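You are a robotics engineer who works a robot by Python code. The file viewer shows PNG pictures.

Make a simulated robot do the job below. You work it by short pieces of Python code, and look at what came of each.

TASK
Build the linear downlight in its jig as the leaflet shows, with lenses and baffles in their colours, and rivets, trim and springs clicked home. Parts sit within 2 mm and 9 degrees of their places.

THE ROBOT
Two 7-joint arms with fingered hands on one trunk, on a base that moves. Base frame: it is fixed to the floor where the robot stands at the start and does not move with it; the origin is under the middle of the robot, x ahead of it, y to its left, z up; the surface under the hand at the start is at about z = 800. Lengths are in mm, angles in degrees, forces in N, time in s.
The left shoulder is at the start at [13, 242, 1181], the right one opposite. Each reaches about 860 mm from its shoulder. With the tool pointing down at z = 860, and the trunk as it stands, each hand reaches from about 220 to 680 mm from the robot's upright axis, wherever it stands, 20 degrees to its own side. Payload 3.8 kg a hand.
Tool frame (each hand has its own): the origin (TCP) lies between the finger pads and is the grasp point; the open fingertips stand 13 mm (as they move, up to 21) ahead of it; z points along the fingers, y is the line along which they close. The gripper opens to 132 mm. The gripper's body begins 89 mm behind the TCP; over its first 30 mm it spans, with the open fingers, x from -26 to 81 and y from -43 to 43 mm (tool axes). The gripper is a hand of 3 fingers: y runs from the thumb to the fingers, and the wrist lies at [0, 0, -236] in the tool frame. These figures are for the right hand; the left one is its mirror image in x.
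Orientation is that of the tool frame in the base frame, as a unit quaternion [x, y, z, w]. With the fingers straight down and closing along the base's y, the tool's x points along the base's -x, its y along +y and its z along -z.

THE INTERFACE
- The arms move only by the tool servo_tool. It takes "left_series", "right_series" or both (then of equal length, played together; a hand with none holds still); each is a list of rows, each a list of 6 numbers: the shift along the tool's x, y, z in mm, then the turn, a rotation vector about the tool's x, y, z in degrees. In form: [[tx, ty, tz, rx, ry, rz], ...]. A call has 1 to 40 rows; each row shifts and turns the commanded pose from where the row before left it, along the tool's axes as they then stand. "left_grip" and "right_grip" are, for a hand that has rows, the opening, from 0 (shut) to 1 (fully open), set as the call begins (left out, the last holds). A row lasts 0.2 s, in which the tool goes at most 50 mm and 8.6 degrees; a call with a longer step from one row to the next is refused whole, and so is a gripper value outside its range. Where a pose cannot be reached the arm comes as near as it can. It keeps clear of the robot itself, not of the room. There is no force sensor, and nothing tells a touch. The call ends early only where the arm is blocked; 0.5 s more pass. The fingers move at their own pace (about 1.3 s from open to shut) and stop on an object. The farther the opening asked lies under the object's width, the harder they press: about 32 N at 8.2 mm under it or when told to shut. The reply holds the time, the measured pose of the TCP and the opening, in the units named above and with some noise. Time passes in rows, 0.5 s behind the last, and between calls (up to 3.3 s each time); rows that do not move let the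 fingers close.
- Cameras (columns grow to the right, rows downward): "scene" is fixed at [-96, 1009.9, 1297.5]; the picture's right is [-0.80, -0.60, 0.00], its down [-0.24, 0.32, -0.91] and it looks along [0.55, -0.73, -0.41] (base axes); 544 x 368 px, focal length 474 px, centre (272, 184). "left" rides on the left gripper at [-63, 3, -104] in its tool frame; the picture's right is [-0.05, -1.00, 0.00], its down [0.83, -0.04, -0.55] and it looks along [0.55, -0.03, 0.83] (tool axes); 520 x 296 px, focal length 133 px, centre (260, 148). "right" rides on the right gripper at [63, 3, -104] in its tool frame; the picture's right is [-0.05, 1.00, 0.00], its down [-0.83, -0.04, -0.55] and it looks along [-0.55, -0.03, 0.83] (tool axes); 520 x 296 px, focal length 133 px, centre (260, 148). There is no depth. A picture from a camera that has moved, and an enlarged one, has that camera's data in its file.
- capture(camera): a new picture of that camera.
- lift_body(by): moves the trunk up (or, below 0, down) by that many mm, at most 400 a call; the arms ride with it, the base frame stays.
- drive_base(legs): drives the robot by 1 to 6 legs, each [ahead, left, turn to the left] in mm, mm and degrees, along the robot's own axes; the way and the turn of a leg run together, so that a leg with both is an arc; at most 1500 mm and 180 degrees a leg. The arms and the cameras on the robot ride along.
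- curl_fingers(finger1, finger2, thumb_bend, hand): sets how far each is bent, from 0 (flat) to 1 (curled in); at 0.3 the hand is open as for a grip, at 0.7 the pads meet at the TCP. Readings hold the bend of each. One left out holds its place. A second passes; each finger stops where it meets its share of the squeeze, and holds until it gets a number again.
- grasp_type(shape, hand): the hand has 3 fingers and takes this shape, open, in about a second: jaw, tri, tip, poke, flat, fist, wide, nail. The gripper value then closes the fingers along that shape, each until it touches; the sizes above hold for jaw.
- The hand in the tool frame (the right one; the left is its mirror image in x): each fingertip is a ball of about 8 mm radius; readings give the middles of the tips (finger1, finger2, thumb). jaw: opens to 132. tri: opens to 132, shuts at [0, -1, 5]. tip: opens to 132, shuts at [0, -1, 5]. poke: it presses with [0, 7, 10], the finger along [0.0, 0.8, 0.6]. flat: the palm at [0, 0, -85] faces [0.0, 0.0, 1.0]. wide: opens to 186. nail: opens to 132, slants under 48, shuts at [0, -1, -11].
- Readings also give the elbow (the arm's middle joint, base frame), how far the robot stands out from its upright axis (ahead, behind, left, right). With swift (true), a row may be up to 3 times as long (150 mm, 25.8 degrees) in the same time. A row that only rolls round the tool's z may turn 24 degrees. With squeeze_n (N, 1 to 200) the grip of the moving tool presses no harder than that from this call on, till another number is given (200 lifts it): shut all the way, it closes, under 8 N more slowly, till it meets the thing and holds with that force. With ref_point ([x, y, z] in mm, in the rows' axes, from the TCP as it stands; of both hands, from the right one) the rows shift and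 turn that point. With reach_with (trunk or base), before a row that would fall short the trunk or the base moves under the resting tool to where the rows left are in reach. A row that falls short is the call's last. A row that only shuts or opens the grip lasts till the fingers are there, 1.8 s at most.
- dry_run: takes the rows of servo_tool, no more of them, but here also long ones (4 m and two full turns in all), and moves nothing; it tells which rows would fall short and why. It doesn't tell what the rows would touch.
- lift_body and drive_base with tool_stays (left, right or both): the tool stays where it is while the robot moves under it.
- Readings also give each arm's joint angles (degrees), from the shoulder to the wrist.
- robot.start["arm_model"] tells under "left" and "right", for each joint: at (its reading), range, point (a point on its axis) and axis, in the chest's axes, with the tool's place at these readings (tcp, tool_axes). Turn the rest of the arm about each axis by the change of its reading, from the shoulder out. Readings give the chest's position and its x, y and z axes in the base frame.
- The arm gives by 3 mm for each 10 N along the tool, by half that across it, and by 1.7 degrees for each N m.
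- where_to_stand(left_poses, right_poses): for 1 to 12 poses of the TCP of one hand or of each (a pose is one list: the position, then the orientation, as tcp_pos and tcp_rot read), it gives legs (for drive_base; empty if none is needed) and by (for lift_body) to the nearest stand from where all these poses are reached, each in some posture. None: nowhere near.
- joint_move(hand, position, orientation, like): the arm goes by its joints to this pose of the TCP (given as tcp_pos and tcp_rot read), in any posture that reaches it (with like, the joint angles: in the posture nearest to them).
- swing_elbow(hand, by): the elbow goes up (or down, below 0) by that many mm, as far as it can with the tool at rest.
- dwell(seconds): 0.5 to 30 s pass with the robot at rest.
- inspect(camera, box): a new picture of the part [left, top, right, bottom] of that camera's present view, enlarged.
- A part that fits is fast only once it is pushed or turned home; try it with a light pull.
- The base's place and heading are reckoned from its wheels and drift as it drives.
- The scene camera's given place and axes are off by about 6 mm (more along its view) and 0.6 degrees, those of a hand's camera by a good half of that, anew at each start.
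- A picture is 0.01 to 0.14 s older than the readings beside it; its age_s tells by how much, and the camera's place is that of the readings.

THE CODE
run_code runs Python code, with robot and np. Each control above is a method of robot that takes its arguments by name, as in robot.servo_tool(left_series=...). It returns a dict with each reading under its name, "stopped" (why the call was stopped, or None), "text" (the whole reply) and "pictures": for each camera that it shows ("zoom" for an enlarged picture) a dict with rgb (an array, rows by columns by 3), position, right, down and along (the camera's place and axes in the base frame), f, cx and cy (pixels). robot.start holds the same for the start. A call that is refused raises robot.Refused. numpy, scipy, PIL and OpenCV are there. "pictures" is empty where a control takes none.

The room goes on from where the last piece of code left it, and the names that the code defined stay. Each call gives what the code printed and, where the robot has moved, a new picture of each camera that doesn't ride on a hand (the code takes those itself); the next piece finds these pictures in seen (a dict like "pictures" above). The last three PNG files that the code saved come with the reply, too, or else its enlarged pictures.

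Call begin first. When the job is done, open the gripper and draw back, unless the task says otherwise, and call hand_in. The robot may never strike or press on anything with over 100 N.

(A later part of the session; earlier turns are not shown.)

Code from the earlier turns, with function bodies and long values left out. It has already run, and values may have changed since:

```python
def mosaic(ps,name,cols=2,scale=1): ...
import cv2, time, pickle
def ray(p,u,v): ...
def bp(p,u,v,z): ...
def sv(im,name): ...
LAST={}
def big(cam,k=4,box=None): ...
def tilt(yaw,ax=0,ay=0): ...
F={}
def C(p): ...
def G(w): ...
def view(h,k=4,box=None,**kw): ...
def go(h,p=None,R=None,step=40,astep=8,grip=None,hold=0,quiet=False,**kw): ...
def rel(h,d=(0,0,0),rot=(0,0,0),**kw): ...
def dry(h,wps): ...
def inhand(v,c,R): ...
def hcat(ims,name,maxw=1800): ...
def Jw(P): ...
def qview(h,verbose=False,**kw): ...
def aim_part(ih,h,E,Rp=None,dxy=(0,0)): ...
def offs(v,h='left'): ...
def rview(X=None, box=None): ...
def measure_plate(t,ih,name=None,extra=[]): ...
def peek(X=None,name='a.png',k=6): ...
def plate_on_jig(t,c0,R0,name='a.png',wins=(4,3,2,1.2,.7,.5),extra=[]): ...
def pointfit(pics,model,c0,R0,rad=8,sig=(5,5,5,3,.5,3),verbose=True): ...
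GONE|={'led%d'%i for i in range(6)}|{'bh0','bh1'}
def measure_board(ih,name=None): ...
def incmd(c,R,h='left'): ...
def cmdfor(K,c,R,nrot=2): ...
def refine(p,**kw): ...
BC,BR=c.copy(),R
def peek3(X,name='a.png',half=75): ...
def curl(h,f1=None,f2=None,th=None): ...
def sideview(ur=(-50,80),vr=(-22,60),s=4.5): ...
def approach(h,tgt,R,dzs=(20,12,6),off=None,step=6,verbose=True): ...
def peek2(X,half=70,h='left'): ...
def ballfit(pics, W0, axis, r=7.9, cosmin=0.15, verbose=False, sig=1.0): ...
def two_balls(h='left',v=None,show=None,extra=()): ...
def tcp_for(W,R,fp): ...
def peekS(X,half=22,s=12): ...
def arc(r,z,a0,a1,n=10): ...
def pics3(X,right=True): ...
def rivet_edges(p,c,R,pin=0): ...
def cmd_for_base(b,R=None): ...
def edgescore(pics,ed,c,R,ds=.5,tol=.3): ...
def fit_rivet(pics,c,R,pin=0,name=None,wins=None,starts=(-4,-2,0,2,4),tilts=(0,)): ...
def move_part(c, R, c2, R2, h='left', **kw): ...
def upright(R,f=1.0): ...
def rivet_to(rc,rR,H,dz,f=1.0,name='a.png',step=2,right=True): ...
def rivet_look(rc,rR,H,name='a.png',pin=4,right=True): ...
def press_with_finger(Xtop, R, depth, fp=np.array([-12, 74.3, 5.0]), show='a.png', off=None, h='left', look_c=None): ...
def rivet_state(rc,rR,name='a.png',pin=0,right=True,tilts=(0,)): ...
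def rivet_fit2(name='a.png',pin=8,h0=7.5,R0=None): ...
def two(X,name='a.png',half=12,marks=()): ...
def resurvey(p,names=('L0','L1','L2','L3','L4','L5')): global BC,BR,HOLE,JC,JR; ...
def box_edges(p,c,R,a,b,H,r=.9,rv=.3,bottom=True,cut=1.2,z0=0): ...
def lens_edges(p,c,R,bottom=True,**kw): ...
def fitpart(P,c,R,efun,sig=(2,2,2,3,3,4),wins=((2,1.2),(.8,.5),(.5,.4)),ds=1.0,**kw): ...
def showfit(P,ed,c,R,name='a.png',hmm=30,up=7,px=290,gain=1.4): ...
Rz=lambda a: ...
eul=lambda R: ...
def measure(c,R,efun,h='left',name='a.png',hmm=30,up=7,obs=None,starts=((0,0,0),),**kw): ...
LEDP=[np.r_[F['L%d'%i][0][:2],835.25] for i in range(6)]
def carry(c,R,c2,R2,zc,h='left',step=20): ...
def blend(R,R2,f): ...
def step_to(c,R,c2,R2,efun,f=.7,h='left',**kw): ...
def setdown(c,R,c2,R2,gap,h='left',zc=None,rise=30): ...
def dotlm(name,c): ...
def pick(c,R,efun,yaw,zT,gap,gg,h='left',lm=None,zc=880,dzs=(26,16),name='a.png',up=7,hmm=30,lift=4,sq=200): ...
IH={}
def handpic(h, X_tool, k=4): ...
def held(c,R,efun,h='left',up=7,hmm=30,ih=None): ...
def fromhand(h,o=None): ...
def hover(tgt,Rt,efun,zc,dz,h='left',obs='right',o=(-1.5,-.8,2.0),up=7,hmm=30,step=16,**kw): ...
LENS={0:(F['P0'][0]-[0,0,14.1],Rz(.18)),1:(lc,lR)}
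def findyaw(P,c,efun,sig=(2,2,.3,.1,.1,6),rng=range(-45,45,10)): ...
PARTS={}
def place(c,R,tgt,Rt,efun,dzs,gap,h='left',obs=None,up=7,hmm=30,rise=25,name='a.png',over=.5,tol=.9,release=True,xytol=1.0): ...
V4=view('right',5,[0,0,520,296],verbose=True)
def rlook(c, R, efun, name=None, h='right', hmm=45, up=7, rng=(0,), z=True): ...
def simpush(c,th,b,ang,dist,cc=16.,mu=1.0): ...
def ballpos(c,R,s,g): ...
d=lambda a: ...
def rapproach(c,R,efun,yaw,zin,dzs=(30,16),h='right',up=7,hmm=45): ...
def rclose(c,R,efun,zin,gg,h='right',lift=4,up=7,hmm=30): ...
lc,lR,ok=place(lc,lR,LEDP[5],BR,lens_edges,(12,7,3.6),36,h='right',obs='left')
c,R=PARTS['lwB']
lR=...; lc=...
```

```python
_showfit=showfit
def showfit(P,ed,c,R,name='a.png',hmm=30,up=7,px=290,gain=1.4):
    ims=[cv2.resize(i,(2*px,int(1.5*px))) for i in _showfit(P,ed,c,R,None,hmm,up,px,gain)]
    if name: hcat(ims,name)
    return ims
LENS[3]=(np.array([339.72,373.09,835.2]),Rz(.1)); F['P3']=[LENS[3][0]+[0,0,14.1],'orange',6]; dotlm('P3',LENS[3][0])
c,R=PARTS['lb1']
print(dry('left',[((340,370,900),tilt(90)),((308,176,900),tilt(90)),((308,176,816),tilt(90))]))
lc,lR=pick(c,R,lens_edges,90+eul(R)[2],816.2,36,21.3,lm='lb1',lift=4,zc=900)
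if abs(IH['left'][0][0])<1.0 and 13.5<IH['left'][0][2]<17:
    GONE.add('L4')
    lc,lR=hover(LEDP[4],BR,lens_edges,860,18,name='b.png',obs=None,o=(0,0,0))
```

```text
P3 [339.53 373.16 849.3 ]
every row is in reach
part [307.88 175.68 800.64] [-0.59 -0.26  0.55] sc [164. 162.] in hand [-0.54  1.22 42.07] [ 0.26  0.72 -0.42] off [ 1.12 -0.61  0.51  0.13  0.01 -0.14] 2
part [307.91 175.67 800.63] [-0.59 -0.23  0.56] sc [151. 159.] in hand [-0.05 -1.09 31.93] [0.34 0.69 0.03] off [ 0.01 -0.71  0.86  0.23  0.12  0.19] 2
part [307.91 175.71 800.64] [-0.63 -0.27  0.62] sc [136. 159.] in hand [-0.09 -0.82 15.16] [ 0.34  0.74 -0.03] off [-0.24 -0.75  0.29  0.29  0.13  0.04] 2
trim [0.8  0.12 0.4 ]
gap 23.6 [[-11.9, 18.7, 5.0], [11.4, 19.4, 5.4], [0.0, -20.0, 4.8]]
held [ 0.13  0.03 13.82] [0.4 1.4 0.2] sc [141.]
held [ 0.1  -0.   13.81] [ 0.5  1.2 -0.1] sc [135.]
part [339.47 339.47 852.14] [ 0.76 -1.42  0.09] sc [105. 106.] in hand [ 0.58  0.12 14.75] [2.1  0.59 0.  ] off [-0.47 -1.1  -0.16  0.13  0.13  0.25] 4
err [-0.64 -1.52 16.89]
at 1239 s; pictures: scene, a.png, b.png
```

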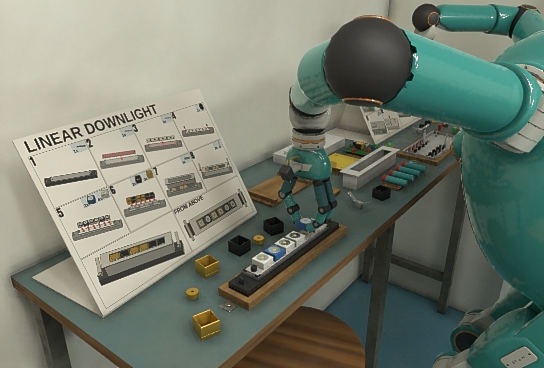

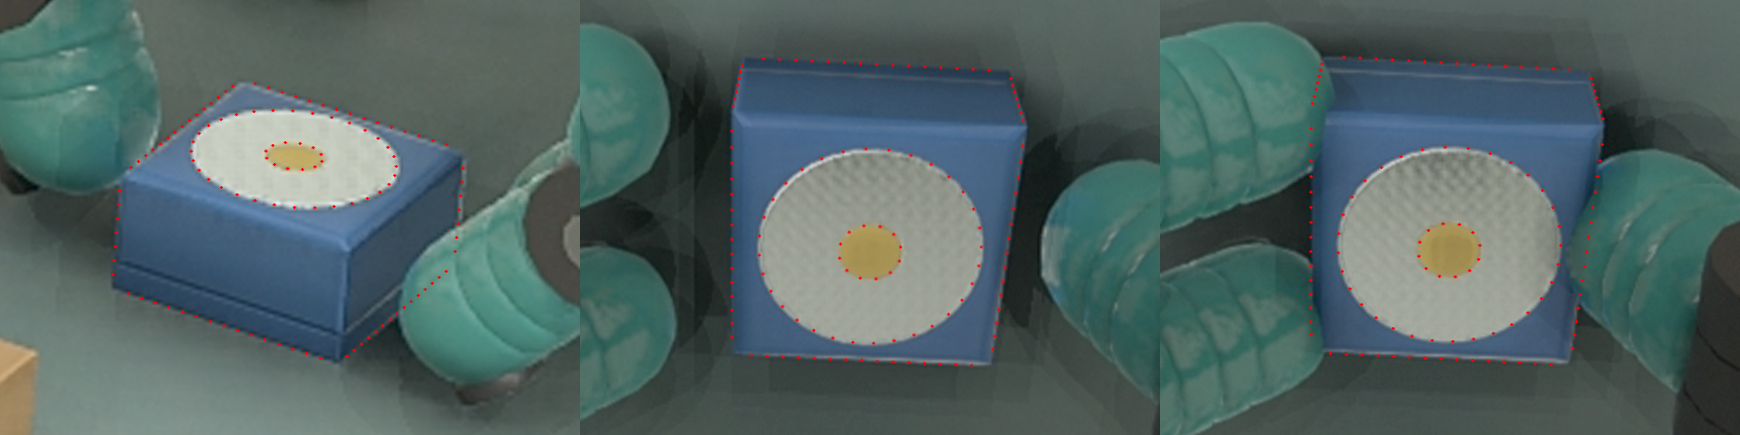

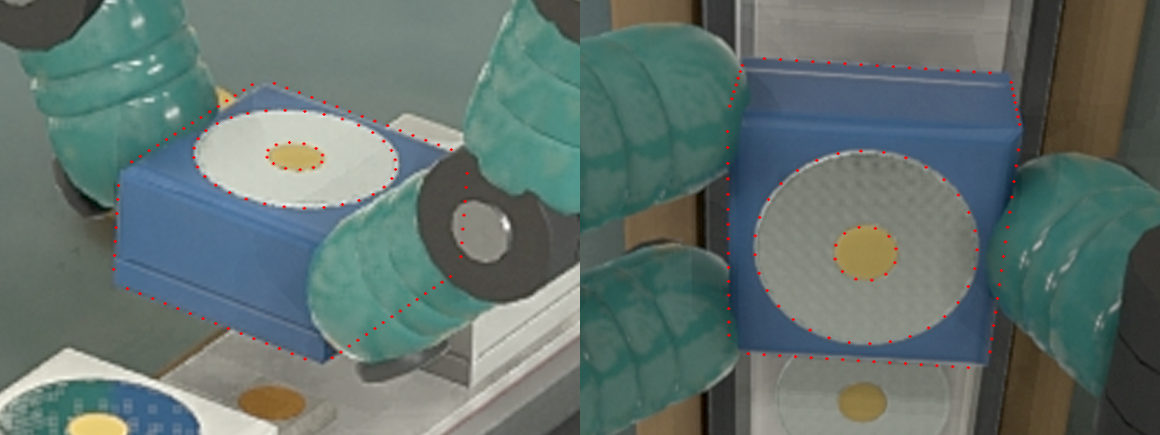

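```python
lc,lR,ok=place(lc,lR,LEDP[4]+[0,.1,0],BR,lens_edges,(12,7,3.6),36,name='c.png')
LENS[4]=(lc,lR)
if ok:
    F['P4']=[lc+lR.apply([0,0,14.1]),'orange',6]
    rel('left',[0,0,40],step=10,quiet=True)
    go('left',(385,340,930),tilt(90),step=25,grip=G(110),hold=6)
    V8=view('left',5,[104,0,416,237],verbose=True)
    go('left',(385,470,930),tilt(90),step=25,hold=3)
    V9=view('left',5,[104,0,416,237],verbose=True)
    go('left',(420,200,960),tilt(90),step=30,hold=3)
    S4=C(big('scene',6,[136,205,363,350])); sv(S4['rgb'],'a.png')
    for i in range(6):
        c,R,ed,sc=fitpart([S4,V8,V9],LENS[i][0],BR,lens_edges,sig=(2,2,.3,.2,.2,3),bottom=False); LENS[i]=(c,R); print(i,(c-LEDP[i]).round(2),eul(R).round(1),np.round(sc))
```

```text
part [340.33 341.38 847.17] [-0.07  0.15 -0.4 ] sc [ 94. 107.] in hand [ 0.59  0.15 14.67] [1.89 0.68 0.12] off [-0.24 -0.8  -0.29  0.14  0.08  0.01] 4
 err [ 0.22  0.29 11.92]
part [339.16 340.79 843.03] [-0.11  0.62 -0.99] sc [ 87. 125.] in hand [ 0.52  0.31 14.66] [1.35 0.61 0.7 ] off [-1.11 -1.25  0.51  0.    0.1  -0.21] 4
 err [-0.95 -0.3   7.78]
part [339.12 340.75 839.43] [-0.22  0.5  -0.38] sc [ 74. 124.] in hand [ 0.52  0.35 14.63] [1.51 0.73 0.59] off [-1.43 -1.41  0.58 -0.04  0.39 -0.07] 4
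 err [-0.99 -0.34  4.18]
part [340.49 341.25 835.51] [ 0.56  0.42 -1.03] sc [ 86. 129.] in hand [ 0.45  0.01 14.58] [1.2  0.3  1.25] off [-0.74 -1.16  0.89  0.26  0.13 -0.14] 5
 down [0.39 0.16 0.26]
part [340.6  341.06 835.06] [-0.48 -0.16 -0.05] sc [124. 141.] in hand [ 0.6  -1.51 39.72] [1.82 1.48 0.3 ] off [-1.41 -1.68  0.61  0.37  0.19 -0.15] 4
 FINAL [ 0.49 -0.03 -0.19] [-0.5 -0.2 -0.1]
refine ['nut0', 'nut1', 'nut2', 'yh', 'P2', 'P5', 'P3', 'P4'] 160 res 1.15 tcp shift [ 0.8   0.03 -1.18] rot [-0.02 -0.07 -0.15]
refine ['nut1', 'nut2', 'yh', 'nut3', 'P0', 'P1', 'P2', 'P5', 'P3', 'P4'] 198 res 0.77 tcp shift [ 0.25 -1.17  0.38] rot [ 0.11  0.05 -0.11]
0 [ 0.02 -0.61  0.04] [ 0.1  0.6 -0.2] [121.   0. 105.]
1 [-0.34 -0.59 -0.07] [-0.2 -0.4  0.4] [110.  49. 106.]
2 [-0.29  0.16  0.04] [0.2 0.7 0.2] [109. 122. 113.]
3 [-0.48 -0.12 -0.15] [-0.4  0.3  0.4] [113.  95. 113.]
4 [ 0.28  0.03 -0.16] [-0.5 -0.2  0.1] [113. 105. 100.]
5 [ 0.29  0.08 -0.1 ] [-0.   0.4  0.5] [107. 107.  97.]
at 1260 s; pictures: scene, c.png, a.png
```

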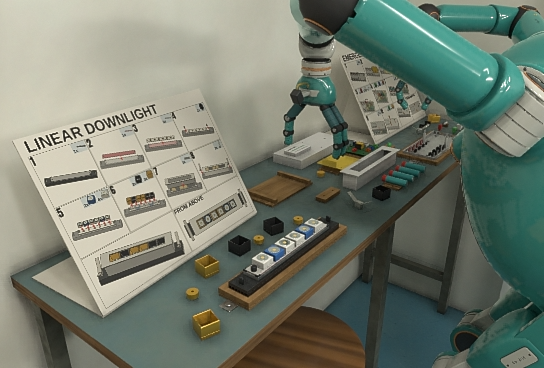

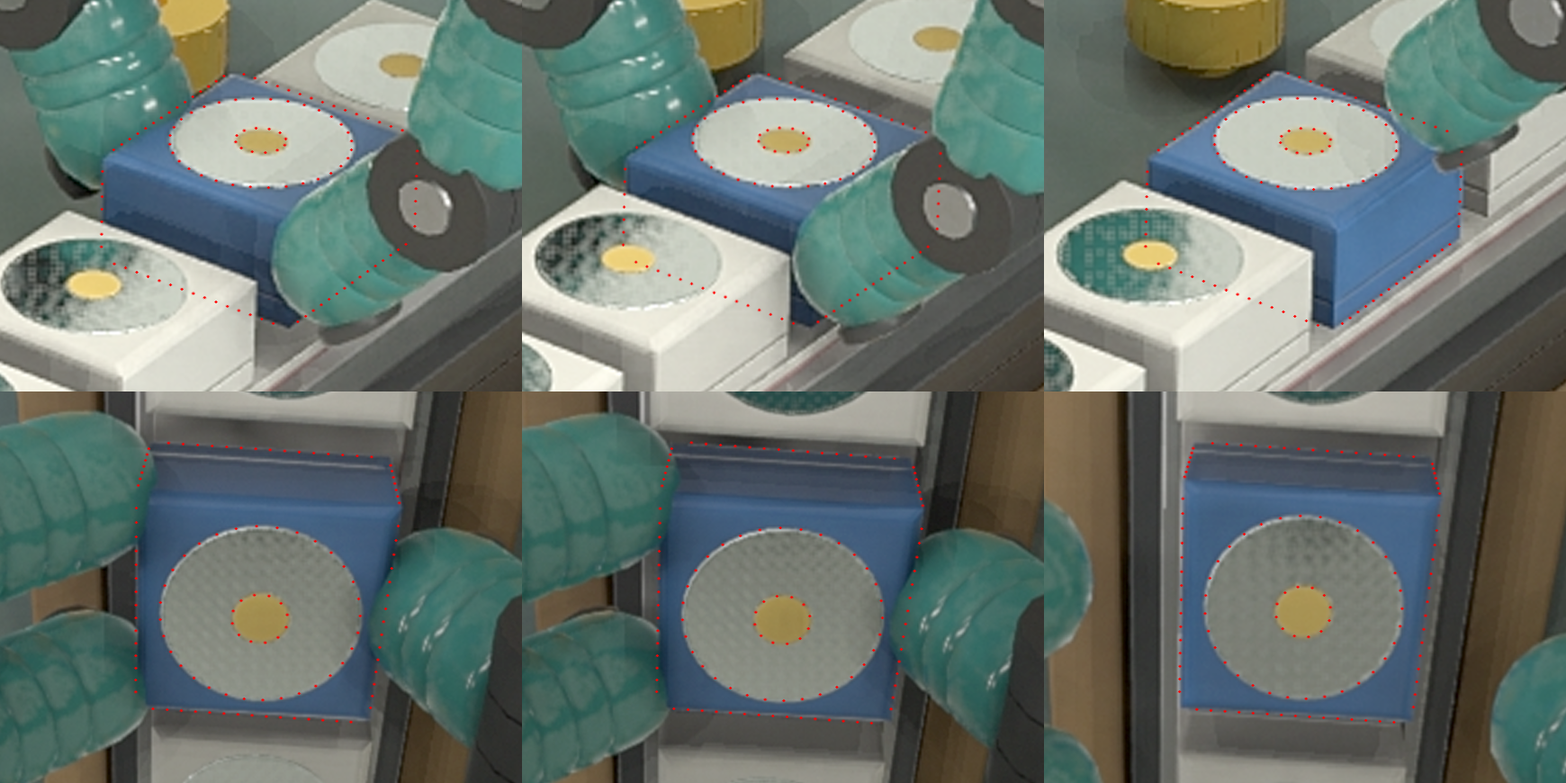

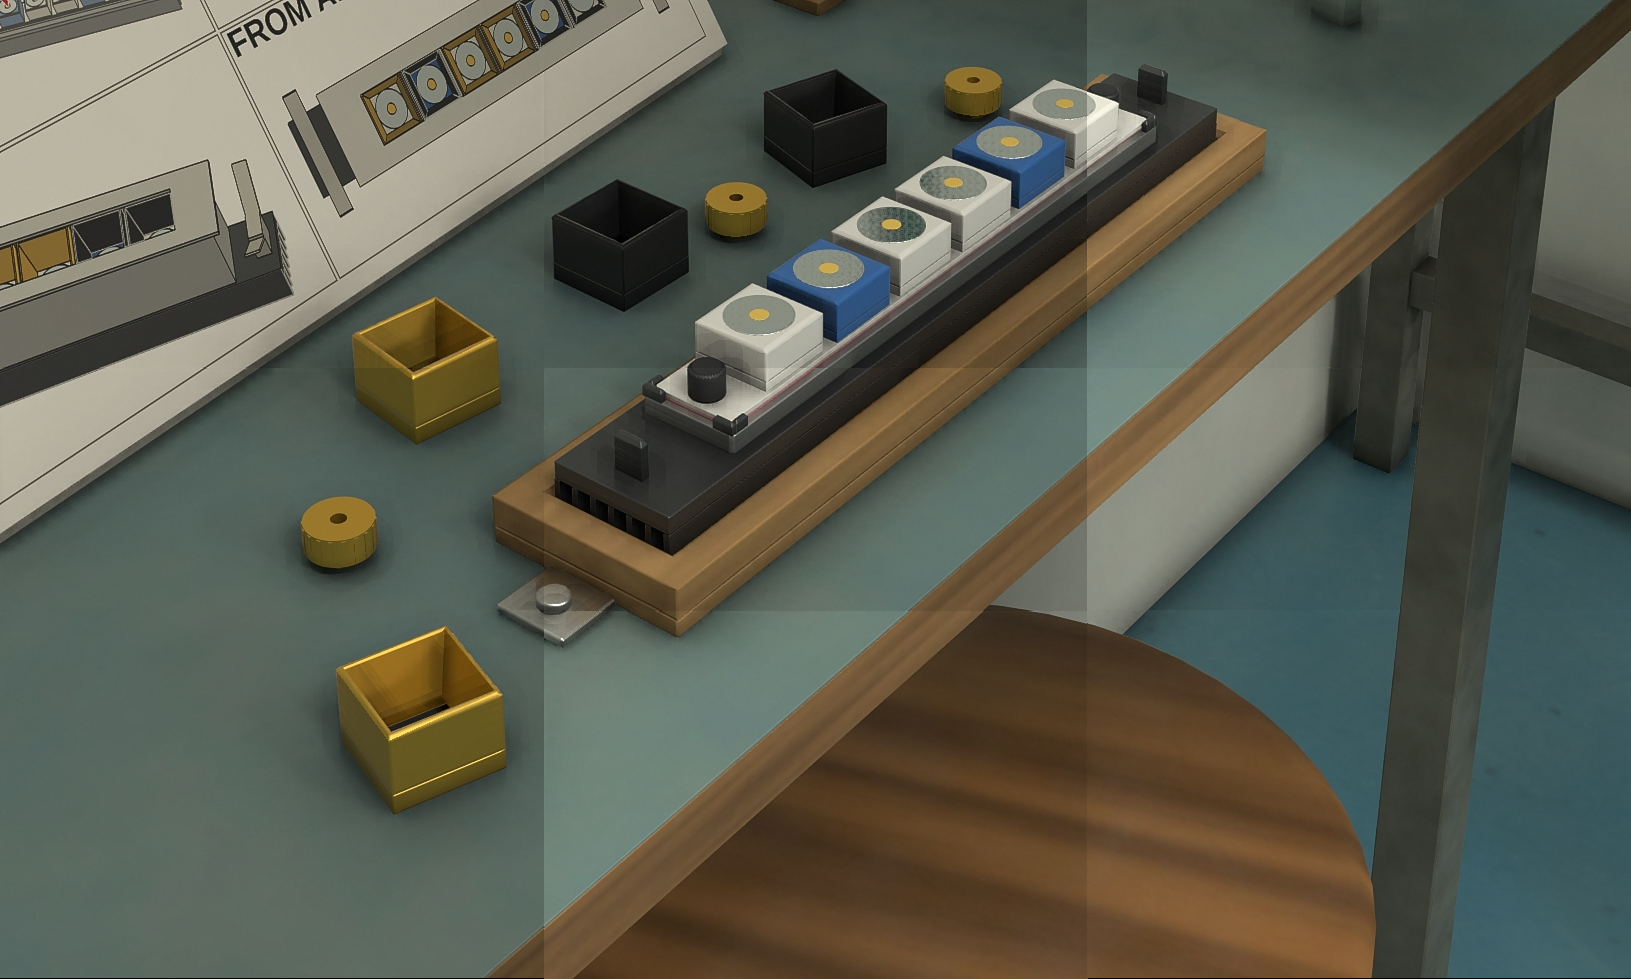

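```python
for i in range(6): F['P%d'%i]=[LENS[i][0]+[0,0,14.1],'orange',6]
BD=dict(a=15.3,H=23.2,r=.5)
def baf_edges(p,c,R,bottom=True,**kw):
    d=dict(BD); d.update(kw); E=box_edges(p,c,R,d['a'],d['a'],d['H'],r=d['r'],bottom=bottom)
    return E
for k,x,y in (('g1',435,508),('k1',437,425),('k2',434,323)):
    P=[S4,V9,V8][:2 if k=='g1' else 3]
    f=max((findyaw(P,np.array([x+dx,y+dy,800.7]),baf_edges,rng=range(-40,45,12)) for dx in (-2,2) for dy in (-2,2)),key=lambda f:sum(f[3]))
    c,R,ed,sc=f; print(k,c,eul(R),np.round(sc)); PARTS[k]=(c,R); showfit(P,ed,c,R,k+'.png',hmm=36,up=11,gain=1.8)
    if k=='g1':
        for a,H in ((15.1,23.2),(15.3,23.2),(15.5,23.2),(15.3,22.8),(15.3,23.6)):
            g=fitpart(P,c,R,baf_edges,sig=(2,2,2,.1,.1,6),a=a,H=H); print('  ',a,H,g[0],np.round(g[3]))
c,R,ed,sc=findyaw([S4],np.array([327.8,619.6,800.9]),baf_edges,rng=(-19,)); PARTS['g0']=(c,R); print(c,eul(R),sc)
```

```text
g1 [435.95 509.03 800.91] [-0.17 -0.44 -9.29] [ 95. 123.]
   15.1 23.2 [435.22 509.23 800.93] [98. 85.]
   15.3 23.2 [435.35 509.12 800.63] [ 98. 114.]
   15.5 23.2 [436.17 508.77 800.94] [112. 137.]
   15.3 22.8 [435.4  509.11 800.99] [124. 107.]
   15.3 23.6 [435.9  509.   800.99] [108. 120.]
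k1 [437.29 419.25 800.7 ] [-0.28  0.01 -1.66] [115. 121. 124.]
k2 [432.39 317.95 800.91] [  0.18  -0.45 -18.25] [118. 122. 142.]
[328.15 619.03 799.6 ] [  0.07   0.21 -17.36] [91.84150548351882]
at 1260 s; pictures: g1.png, k1.png, k2.png
```

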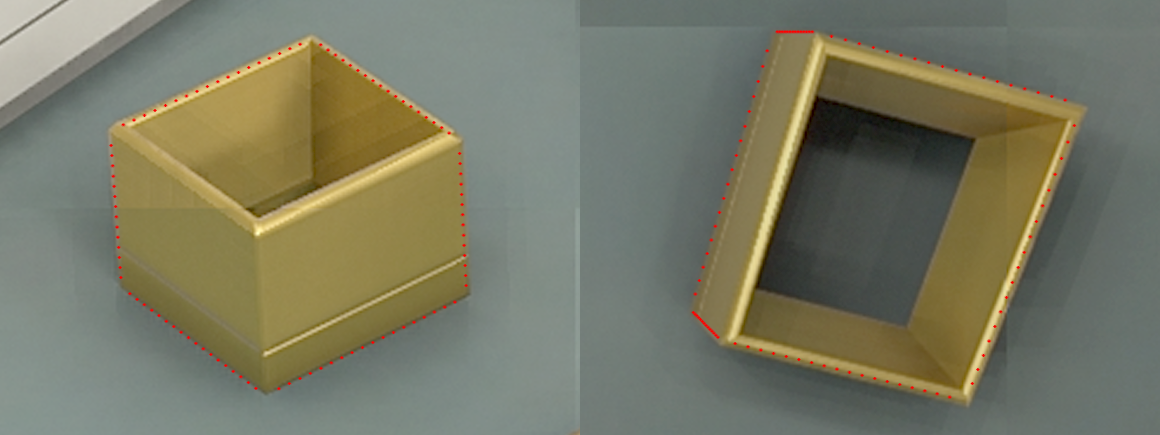

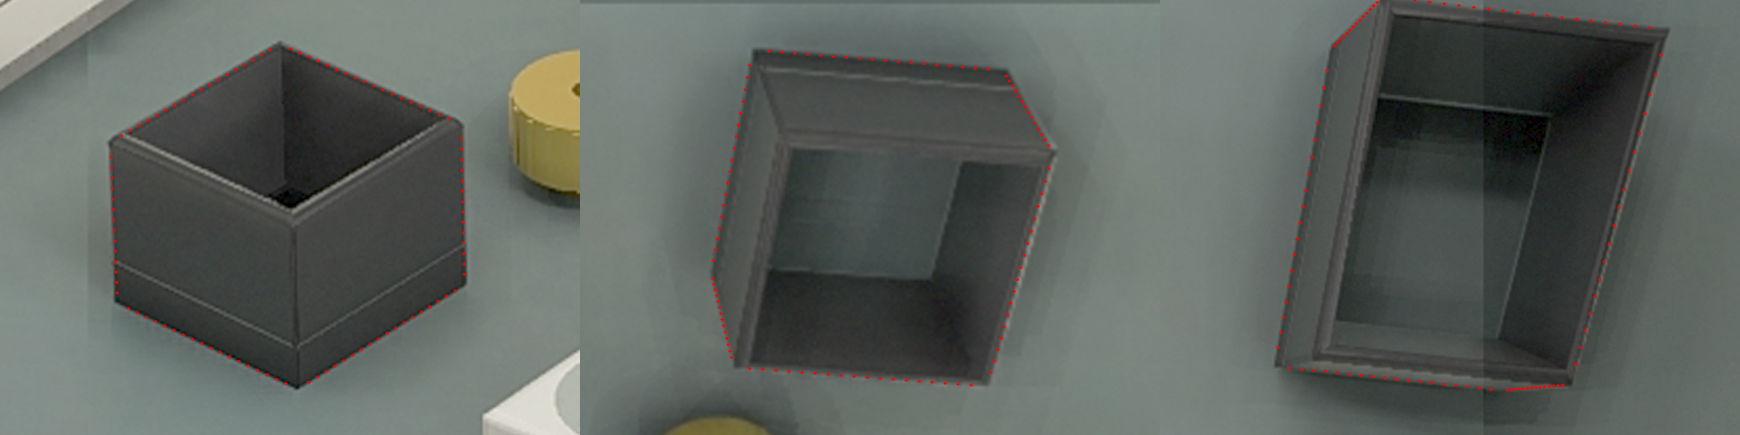

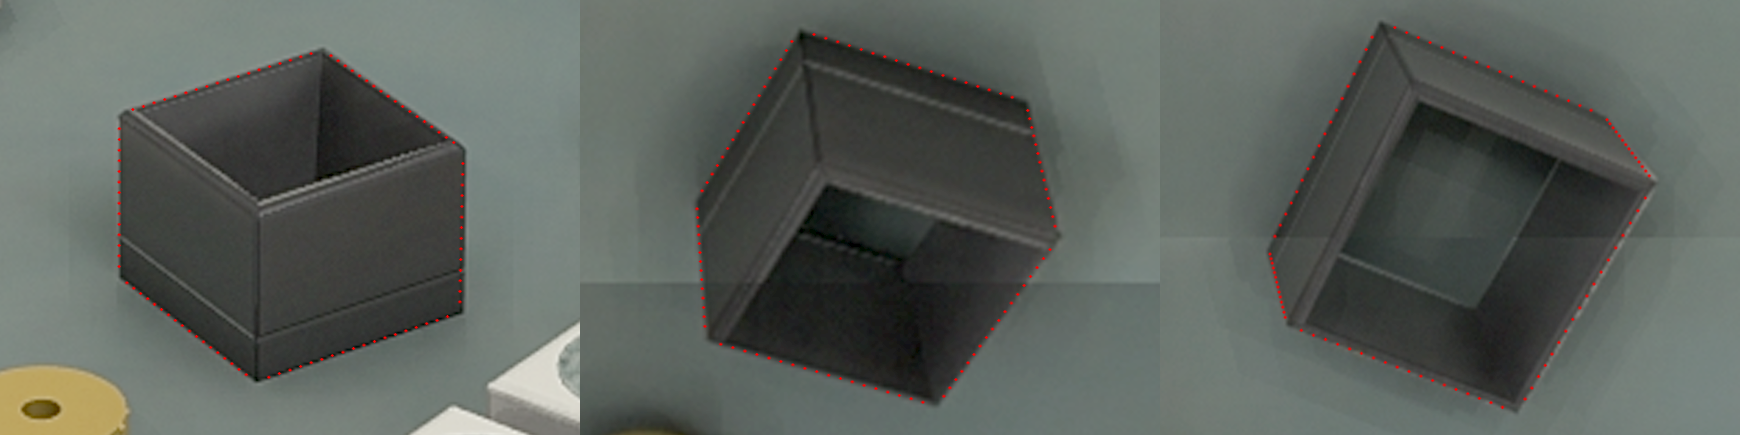

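```python
BD=dict(a=15.5,H=23.5,r=.6,ai=14.1,fo=10.5,fz=5.3)
def baf_edges(p,c,R,bottom=True,inner=True,**kw):
    d=dict(BD); d.update(kw); H=d['H']; E=box_edges(p,c,R,d['a'],d['a'],H,r=d['r'],bottom=bottom)
    if inner:
        o_=R.inv().apply(np.array(p['position'])-c); N=[np.array(n,float) for n in ((1,0,0),(0,1,0),(-1,0,0),(0,-1,0))]; Z=np.array([0,0,1.])
        for i in range(4):
            n=N[i];t=N[(i+1)%4]
            if o_@n>d['a']: E.append((n*d['ai']-t*12+Z*H,n*d['ai']+t*12+Z*H))
            s=np.linspace(-9,9,10); Q=n*d['fo']+s[:,None]*t+Z*d['fz']; Qt=Q+(o_-Q)*((H-d['fz'])/(o_[2]-d['fz'])); ok=np.abs(Qt[:,:2]).max(1)<d['ai']-1
            if ok.sum()>1: E.append((Q[ok][0],Q[ok][-1]))
    return E
sets={'g1':[S4,V9],'k1':[S4,V9,V8],'k2':[S4,V9,V8]}
def tot(**kw):
    s=0
    for k,P in sets.items():
        g=fitpart(P,*PARTS[k],baf_edges,sig=(2,2,2,.1,.1,6),wins=((.8,.5),(.5,.4)),**kw); s+=sum(g[3])
    return s
for it in range(2):
    for key,vals in (('a',(15.3,15.4,15.5,15.6,15.7)),('H',(23.1,23.3,23.5,23.7,23.9)),('r',(.3,.6,.9,1.2)),('ai',(13.7,13.9,14.1,14.3,14.5)),('fo',(9.5,10,10.5,11,11.5))):
        sc=[tot(**{key:v}) for v in vals]; BD[key]=vals[int(np.argmax(sc))]; print(key,np.round(sc),BD[key])
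        for k,P in sets.items(): PARTS[k]=fitpart(P,*PARTS[k],baf_edges,sig=(2,2,2,.1,.1,6))[:2]
ims=[]
for k,P in sets.items():
    c,R,ed,sc=fitpart(P,*PARTS[k],baf_edges,sig=(2,2,2,.1,.1,6)); print(k,c,eul(R),np.round(sc)); ims+=showfit(P,ed,c,R,None,hmm=36,up=11,gain=1.8)[:2]
mosaic(ims,'a.png',cols=2)
```

```text
a [1224. 1187. 1152. 1056.  959.] 15.3
H [1185. 1232. 1213. 1136. 1134.] 23.3
r [1229. 1213. 1193. 1218.] 0.3
ai [1232. 1245. 1234. 1193. 1161.] 13.9
fo [1184. 1184. 1262. 1259. 1212.] 10.5
a [1263. 1259. 1178. 1089.  964.] 15.3
H [1249. 1268. 1207. 1132. 1088.] 23.3
r [1268. 1254. 1253. 1267.] 0.3
ai [1267. 1268. 1233. 1198. 1167.] 13.9
fo [1191. 1191. 1266. 1262. 1226.] 10.5
g1 [436.02 508.83 800.94] [-0.65 -1.05 -9.33] [148. 161.]
k1 [437.27 419.31 800.66] [ 0.06  0.12 -1.64] [173. 139. 188.]
k2 [432.38 317.92 800.7 ] [  0.47   0.01 -18.32] [151. 121. 186.]
at 1260 s; pictures: a.png
```

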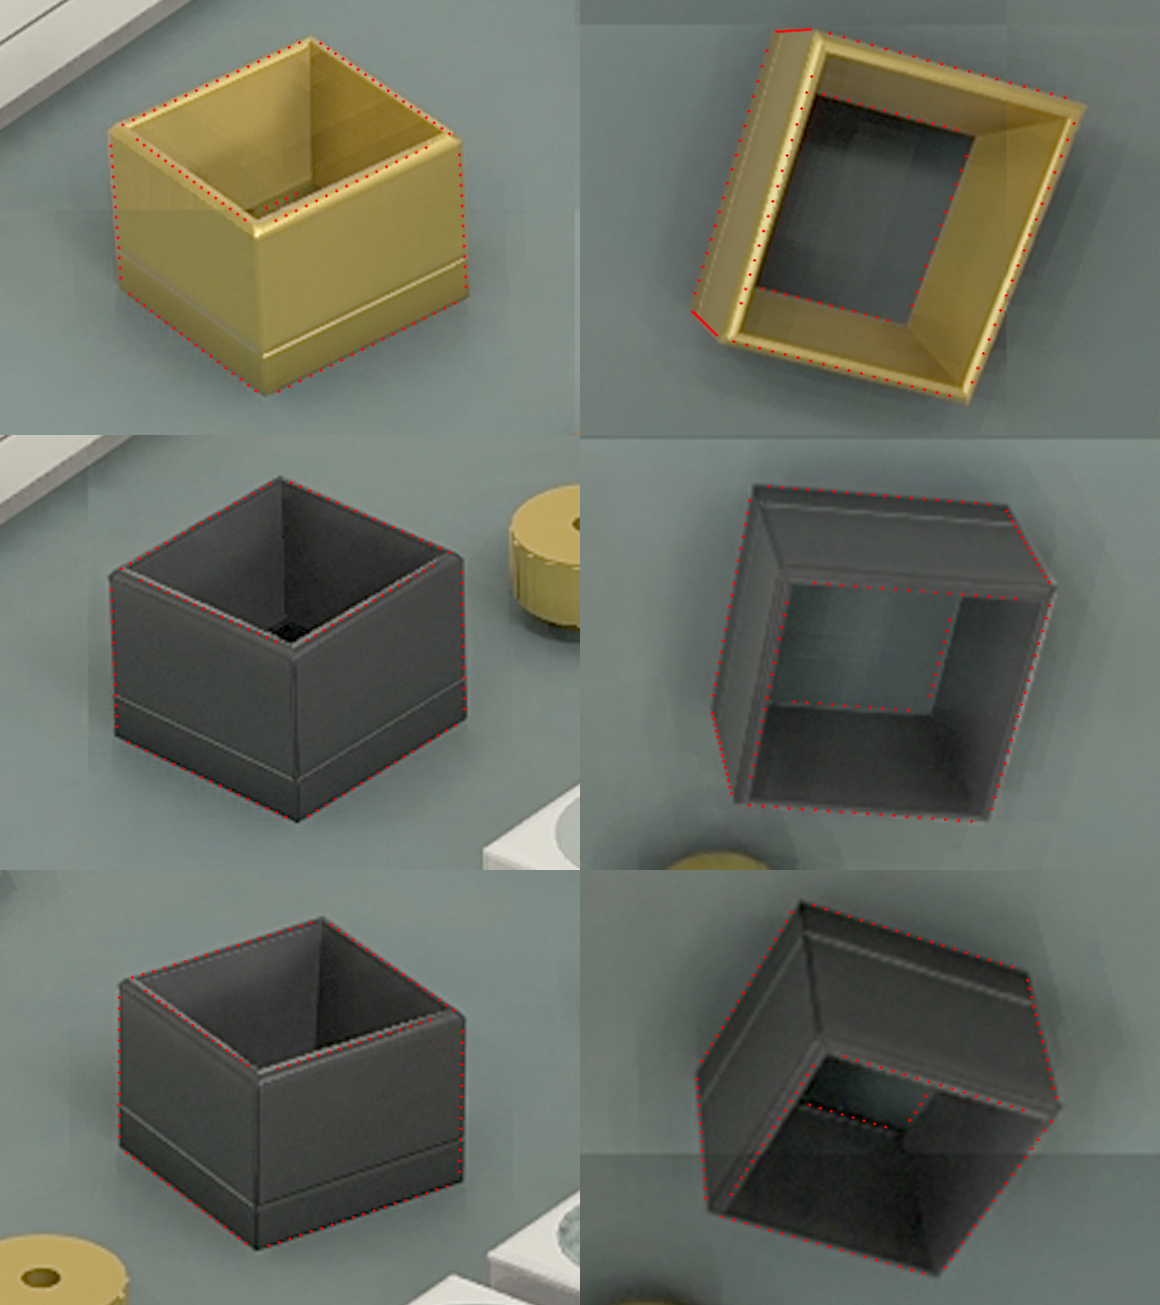

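```python
def chroma(p):
    if '_ch' not in p:
        q={k:v for k,v in p.items() if not k.startswith('_')}; im=cv2.GaussianBlur(np.asarray(p['rgb']).astype(np.float32),(0,0),.5)+6
        q['rgb']=np.clip(100*im/(im.mean(-1,keepdims=True)**.85*100**.15),0,255); p['_ch']=q
    return p['_ch']
def gold_edges(p,c,R,**kw): return baf_edges(p,c,R,**kw)
_fitpart=fitpart
def fitpart(P,c,R,efun,**kw):
    if efun is gold_edges: P=[chroma(p) for p in P]
    return _fitpart(P,c,R,efun,**kw)
EF={'g':gold_edges,'k':baf_edges}
def tot(**kw):
    s=0
    for k,P in sets.items():
        g=fitpart(P,*PARTS[k],EF[k[0]],sig=(2,2,2,.1,.1,6),wins=((.8,.5),(.5,.4)),**kw); s+=sum(g[3])
    return s
BD.update(a=15.35,r=.6)
PARTS['g1']=fitpart(sets['g1'],*PARTS['g1'],gold_edges,sig=(2,2,2,.1,.1,6))[:2]
res={(fo,fz):tot(fo=fo,fz=fz) for fo in (10.4,10.7,11,11.3) for fz in (4,4.7,5.4,6.1)}; print({k:round(v) for k,v in res.items()})
BD['fo'],BD['fz']=max(res,key=res.get)
for key,vals in (('a',(15.2,15.3,15.4,15.5,15.6)),('H',(23.1,23.3,23.5,23.7)),('r',(.3,.6,.9,1.2))):
    sc=[tot(**{key:v}) for v in vals]; BD[key]=vals[int(np.argmax(sc))]; print(key,np.round(sc),BD[key])
ims=[]
for k,P in sets.items():
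    c,R,ed,sc=fitpart(P,*PARTS[k],EF[k[0]],sig=(2,2,2,.1,.1,6)); PARTS[k]=(c,R); print(k,c,eul(R),np.round(sc)); ims+=showfit(P,ed,c,R,None,hmm=36,up=11,gain=1.8)[:2]
mosaic(ims[:4],'a.png',cols=2)
c,R,ed,sc=findyaw([S4],np.array([327.8,619.6,800.9]),gold_edges,rng=(-19,),sig=(2,2,.05,.1,.1,6)); PARTS['g0']=(c,R); print(c,eul(R),sc)
```

```text
{(10.4, 4): 1229, (10.4, 4.7): 1255, (10.4, 5.4): 1268, (10.4, 6.1): 1269, (10.7, 4): 1249, (10.7, 4.7): 1225, (10.7, 5.4): 1237, (10.7, 6.1): 1291, (11, 4): 1217, (11, 4.7): 1247, (11, 5.4): 1294, (11, 6.1): 1273, (11.3, 4): 1237, (11.3, 4.7): 1288, (11.3, 5.4): 1247, (11.3, 6.1): 1205}
a [1106. 1240. 1307. 1201. 1081.] 15.4
H [1295. 1307. 1244. 1224.] 23.3
r [1265. 1307. 1303. 1287.] 0.6
g1 [435.92 508.89 801.49] [ 0.24  0.26 -9.23] [130. 168.]
k1 [437.37 419.25 800.67] [ 0.09 -0.02 -1.58] [183. 167. 194.]
k2 [432.46 317.73 800.64] [  0.27  -0.06 -18.31] [153. 126. 184.]
[327.88 619.46 800.95] [  0.38   0.43 -19.39] [159.74062652264007]
at 1260 s; pictures: a.png
```

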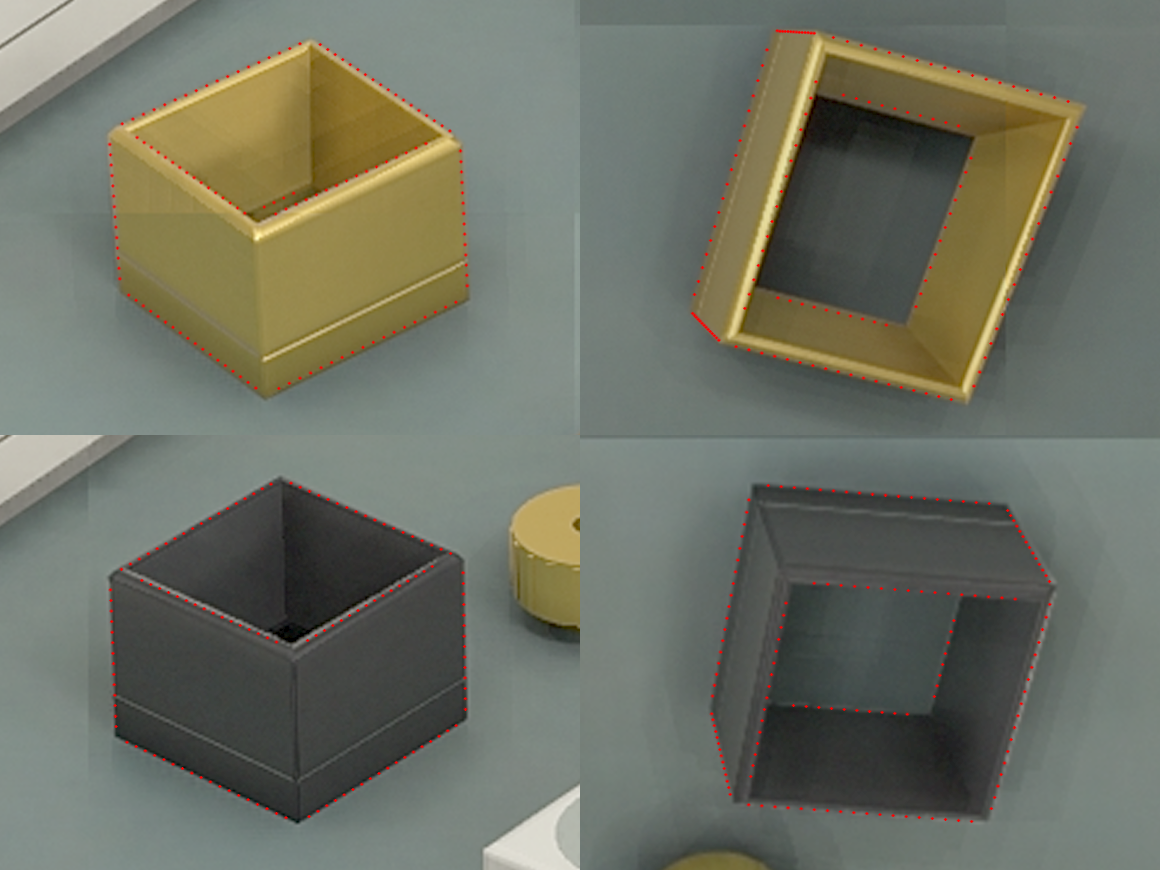

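```python
go('right',(430,-620,920),tilt(-60),step=30,grip=G(40),hold=6)
V10=view('right',4,[0,0,520,296],verbose=True)
go('right',(280,-620,920),tilt(-90),step=30,hold=3)
V11=view('right',4,[0,0,520,296],verbose=True)
mosaic([V10,V11],'a.png',cols=1,scale=.6)
f=max((findyaw([V4,V10],np.array([460+dx,-683+dy,800.6]),gold_edges,rng=(38,44,50)) for dx in (-2,2) for dy in (-3,0,3)),key=lambda f:sum(f[3])); print(f[0],eul(f[1]),f[3]); PARTS['g2']=f[:2]
showfit([V4,V10],f[2],f[0],f[1],'b.png',hmm=50,up=11);
```

```text
go: off by [-3.2 -2.3 -1.9] [-0.16 -0.04 -0.16]
refine [] 0 res None tcp shift [0. 0. 0.] rot [0. 0. 0.]
refine [] 0 res None tcp shift [0. 0. 0.] rot [0. 0. 0.]
[ 460.5  -674.99  803.1 ] [-0.07 -0.29 47.34] [35.8252486407026, 184.13031803227926]
at 1266 s; pictures: scene, a.png, b.png
```

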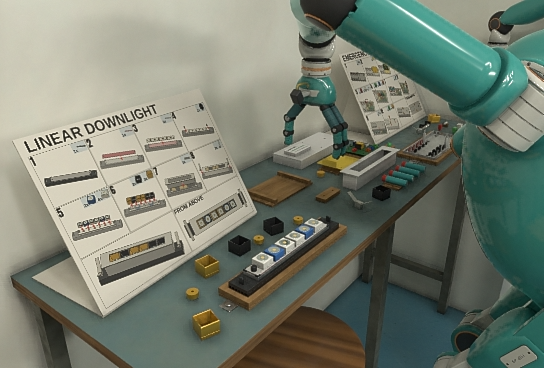

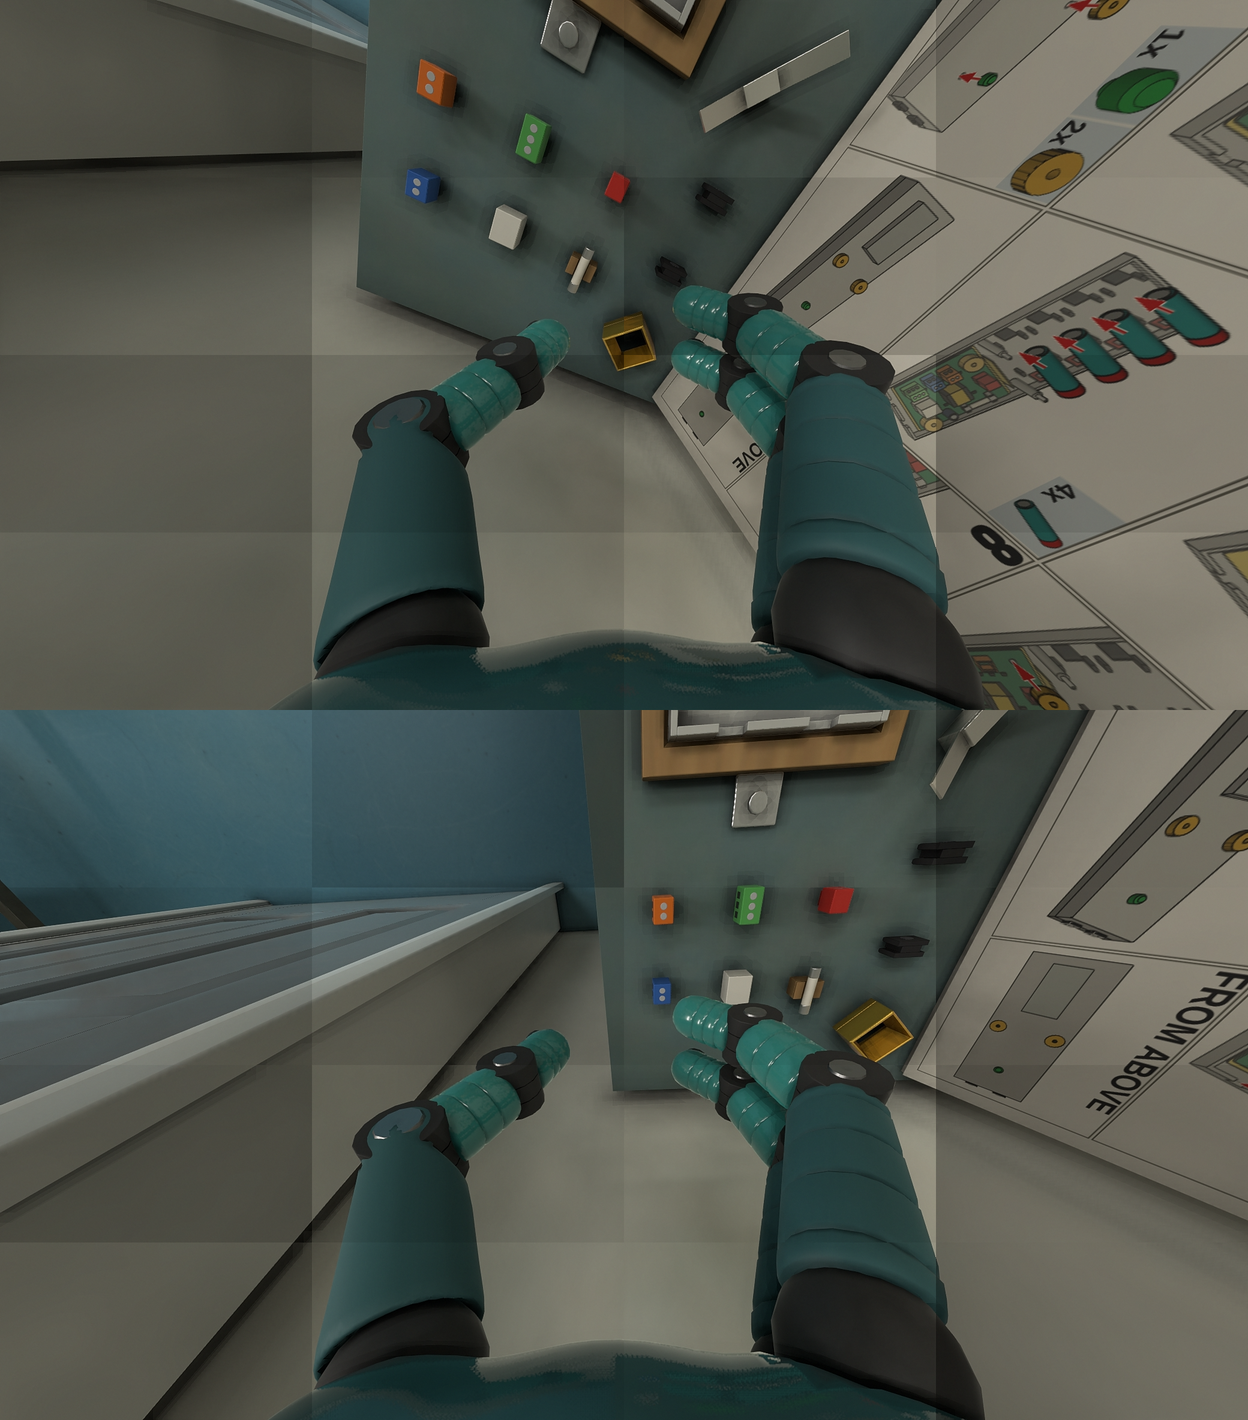

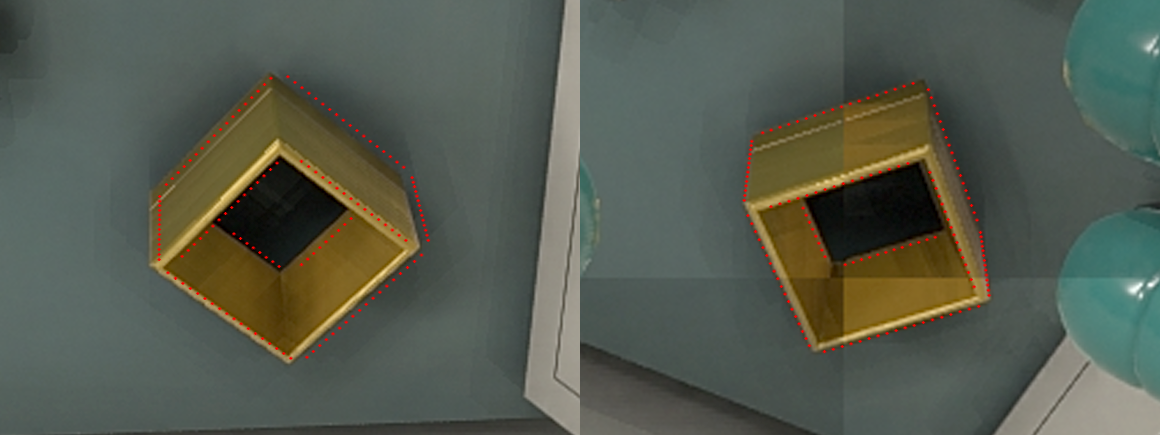

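```python
go('right',(420,-600,930),tilt(-60),step=25,hold=1)
def line2d(obs):
    A=[];b=[]
    for p,u,v in obs:
        o_,d_=ray(p,u/.6,v/.6); n=np.array([-d_[1],d_[0]]); n/=np.linalg.norm(n); A.append(n); b.append(n@o_[:2])
    return np.linalg.lstsq(np.array(A),np.array(b),rcond=None)[0]
print('wall/frame',line2d([(V11,150,1415-710),(V11,310,1236-710),(V10,5,166),(V10,355,156)]), bp(V11,560/.6,221/.6,0),bp(V11,595/.6,222/.6,0))
print('frame front',bp(V11,562/.6,174/.6,0))
print('table corner',bp(V10,357/.6,288/.6,800.5),bp(V11,613/.6,380/.6,800.5), 'leaflet corner',bp(V10,653/.6,397/.6,803),bp(V11,903/.6,366/.6,803))
print(LAST['right_elbow'])
```

```text
wall/frame [  76.82 -745.38] [  80.17 -743.37    0.  ] [ 184.89 -751.37    0.  ]
frame front [ 105.53 -621.39    0.  ]
table corner [ 267.59 -731.99  800.5 ] [ 265.75 -729.62  800.5 ] leaflet corner [ 508.91 -722.37  803.  ] [ 509.88 -724.44  803.  ]
[127.4, -544.3, 1197.1]
at 1268 s; pictures: scene
```

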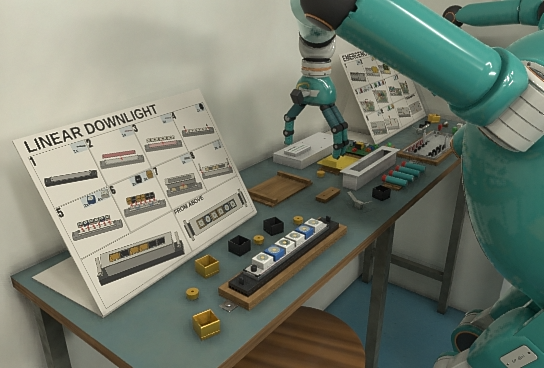

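```python
c,R=np.array([460.5,-675.5,802.5]),Rz(47.3)
r=go('right',(455,-668,890),tilt(-42.7),step=12,grip=G(39),hold=4); print(r['right_elbow'],r['stands out'])
c,R,im=rlook(c,R,gold_edges,up=11,hmm=50)
c,R,ims=rapproach(c,R,gold_edges,-42.7,20,dzs=(40,24,10),up=11,hmm=50); print(LAST['right_elbow'],LAST['stands out'])
hcat(ims[1:],'a.png')
```

```text
[184.1, -538.5, 1144.6] [513.0, 280.0, 506.0, 727.0]
seen [ 461.12 -674.45  804.05] [-0.4  0.4 47. ] sc [154.] reading-cmd [-1.9 -0.5  0.7]
seen [ 461.85 -675.35  803.84] [-0.4  0.3 47.1] sc [182.] reading-cmd [-2.4  0.1  0.3]
  in hand [-1.14 -0.16 60.21]
seen [ 461.96 -675.84  803.55] [-0.4  0.1 47.3] sc [177.] reading-cmd [-2.4  0.8 -1.9]
  in hand [-0.42 -0.28 44.29]
seen [ 461.08 -675.65  803.15] [-0.2  0.4 46.8] sc [180.] reading-cmd [-0.4  0.2  0.6]
  in hand [ 0.77 -0.46 30.4 ]
seen [ 462.02 -676.38  802.88] [-0.1  0.5 46.7] sc [175.] reading-cmd [-3.1  0.8 -0.7]
  in hand [-1.19  0.1  20.27]
[199.6, -534.1, 1113.6] [518.0, 280.0, 506.0, 732.0]
at 1278 s; pictures: scene, a.png
```

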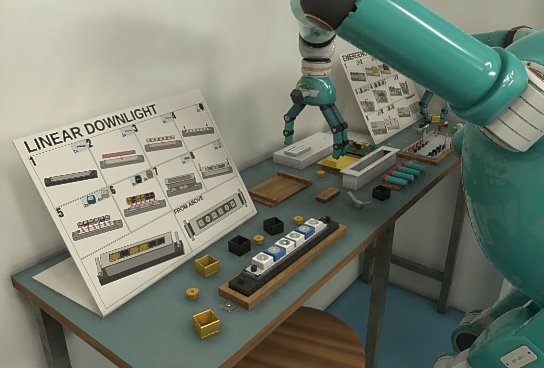

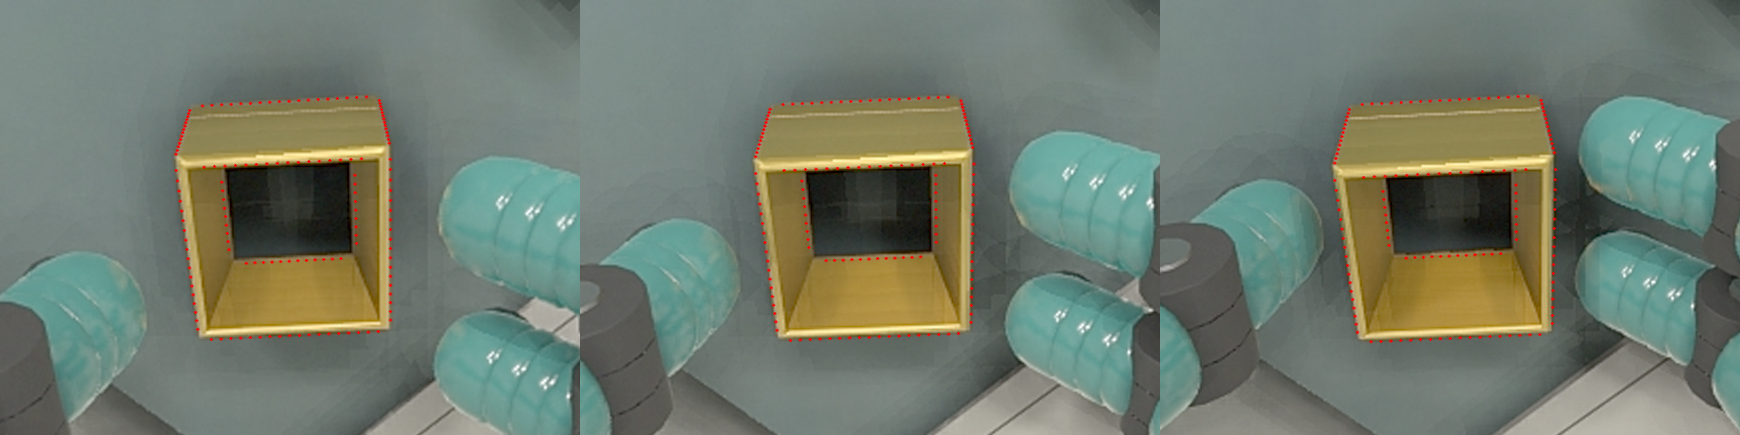

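```python
def gold_edges(p,c,R,**kw): return baf_edges(p,c,R,**dict(dict(fo=10.15),**kw))
EF['g']=gold_edges
im=rclose(c,R,gold_edges,20,26.1,up=11,hmm=38)
rel('right',[0,0,3],step=2,hold=8,quiet=True); ih,im2=held(None,None,gold_edges,'right',ih=IH['right'],hmm=38,up=11)
hcat(im+im2,'a.png')
for y in (341,373,405,437,469):
    for yaw in (-90,90):
        print(y,yaw,dry('right',[((440,-450,890),tilt(-70)),((440,-100,890),tilt(yaw)),((400,200,900),tilt(yaw)),((340.1,y,900),tilt(yaw)),((340.1,y,863),tilt(yaw))])[:160])
```

```text
gap 26.9 [[12.2, 22.6, 5.3], [-11.8, 21.0, 5.2], [0.3, -23.0, 4.0]]
held [-0.43  0.42 21.07] [ 0.9 -1.1 -0.4] sc [160.]
held [-0.48  0.26 21.18] [ 0.5 -1.1 -0.2] sc [165.]
341 -90 right hand would fall short: row 8, 9, 10, 11 (row 8: the arm would meet the other arm; short by 73.0 mm and 0.0 degrees; no clear posture reaches the last pose
341 90 right hand would fall short: row 11, 12, 13, 14 (row 11: the arm would meet the other arm; short by 72.0 mm and 0.0 degrees; no clear posture reaches the last p
373 -90 right hand would fall short: row 8, 9, 10, 11 (row 8: the arm would meet the other arm; short by 73.0 mm and 0.0 degrees; no clear posture reaches the last pose
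373 90 right hand would fall short: row 11, 12, 13, 14 (row 11: the arm would meet the other arm; short by 72.0 mm and 0.0 degrees; no clear posture reaches the last p
405 -90 right hand would fall short: row 8, 9, 10, 11 (row 8: the arm would meet the other arm; short by 73.0 mm and 0.0 degrees; no clear posture reaches the last pose
405 90 right hand would fall short: row 11, 12, 13, 14 (row 11: the arm would meet the other arm; short by 72.0 mm and 0.0 degrees; no clear posture reaches the last p
437 -90 right hand would fall short: row 8, 9, 10, 11 (row 8: the arm would meet the other arm; short by 73.0 mm and 0.0 degrees; no clear posture reaches the last pose
437 90 right hand would fall short: row 11, 12, 13, 14 (row 11: the arm would meet the other arm; short by 72.0 mm and 0.0 degrees; no clear posture reaches the last p
469 -90 right hand would fall short: row 8, 9, 10, 11 (row 8: the arm would meet the other arm; short by 73.0 mm and 0.0 degrees; no clear posture reaches the last pose
469 90 right hand would fall short: row 11, 12, 13, 14 (row 11: the arm would meet the other arm; short by 72.0 mm and 0.0 degrees; no clear posture reaches the last p
at 1285 s; pictures: scene, a.png
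```

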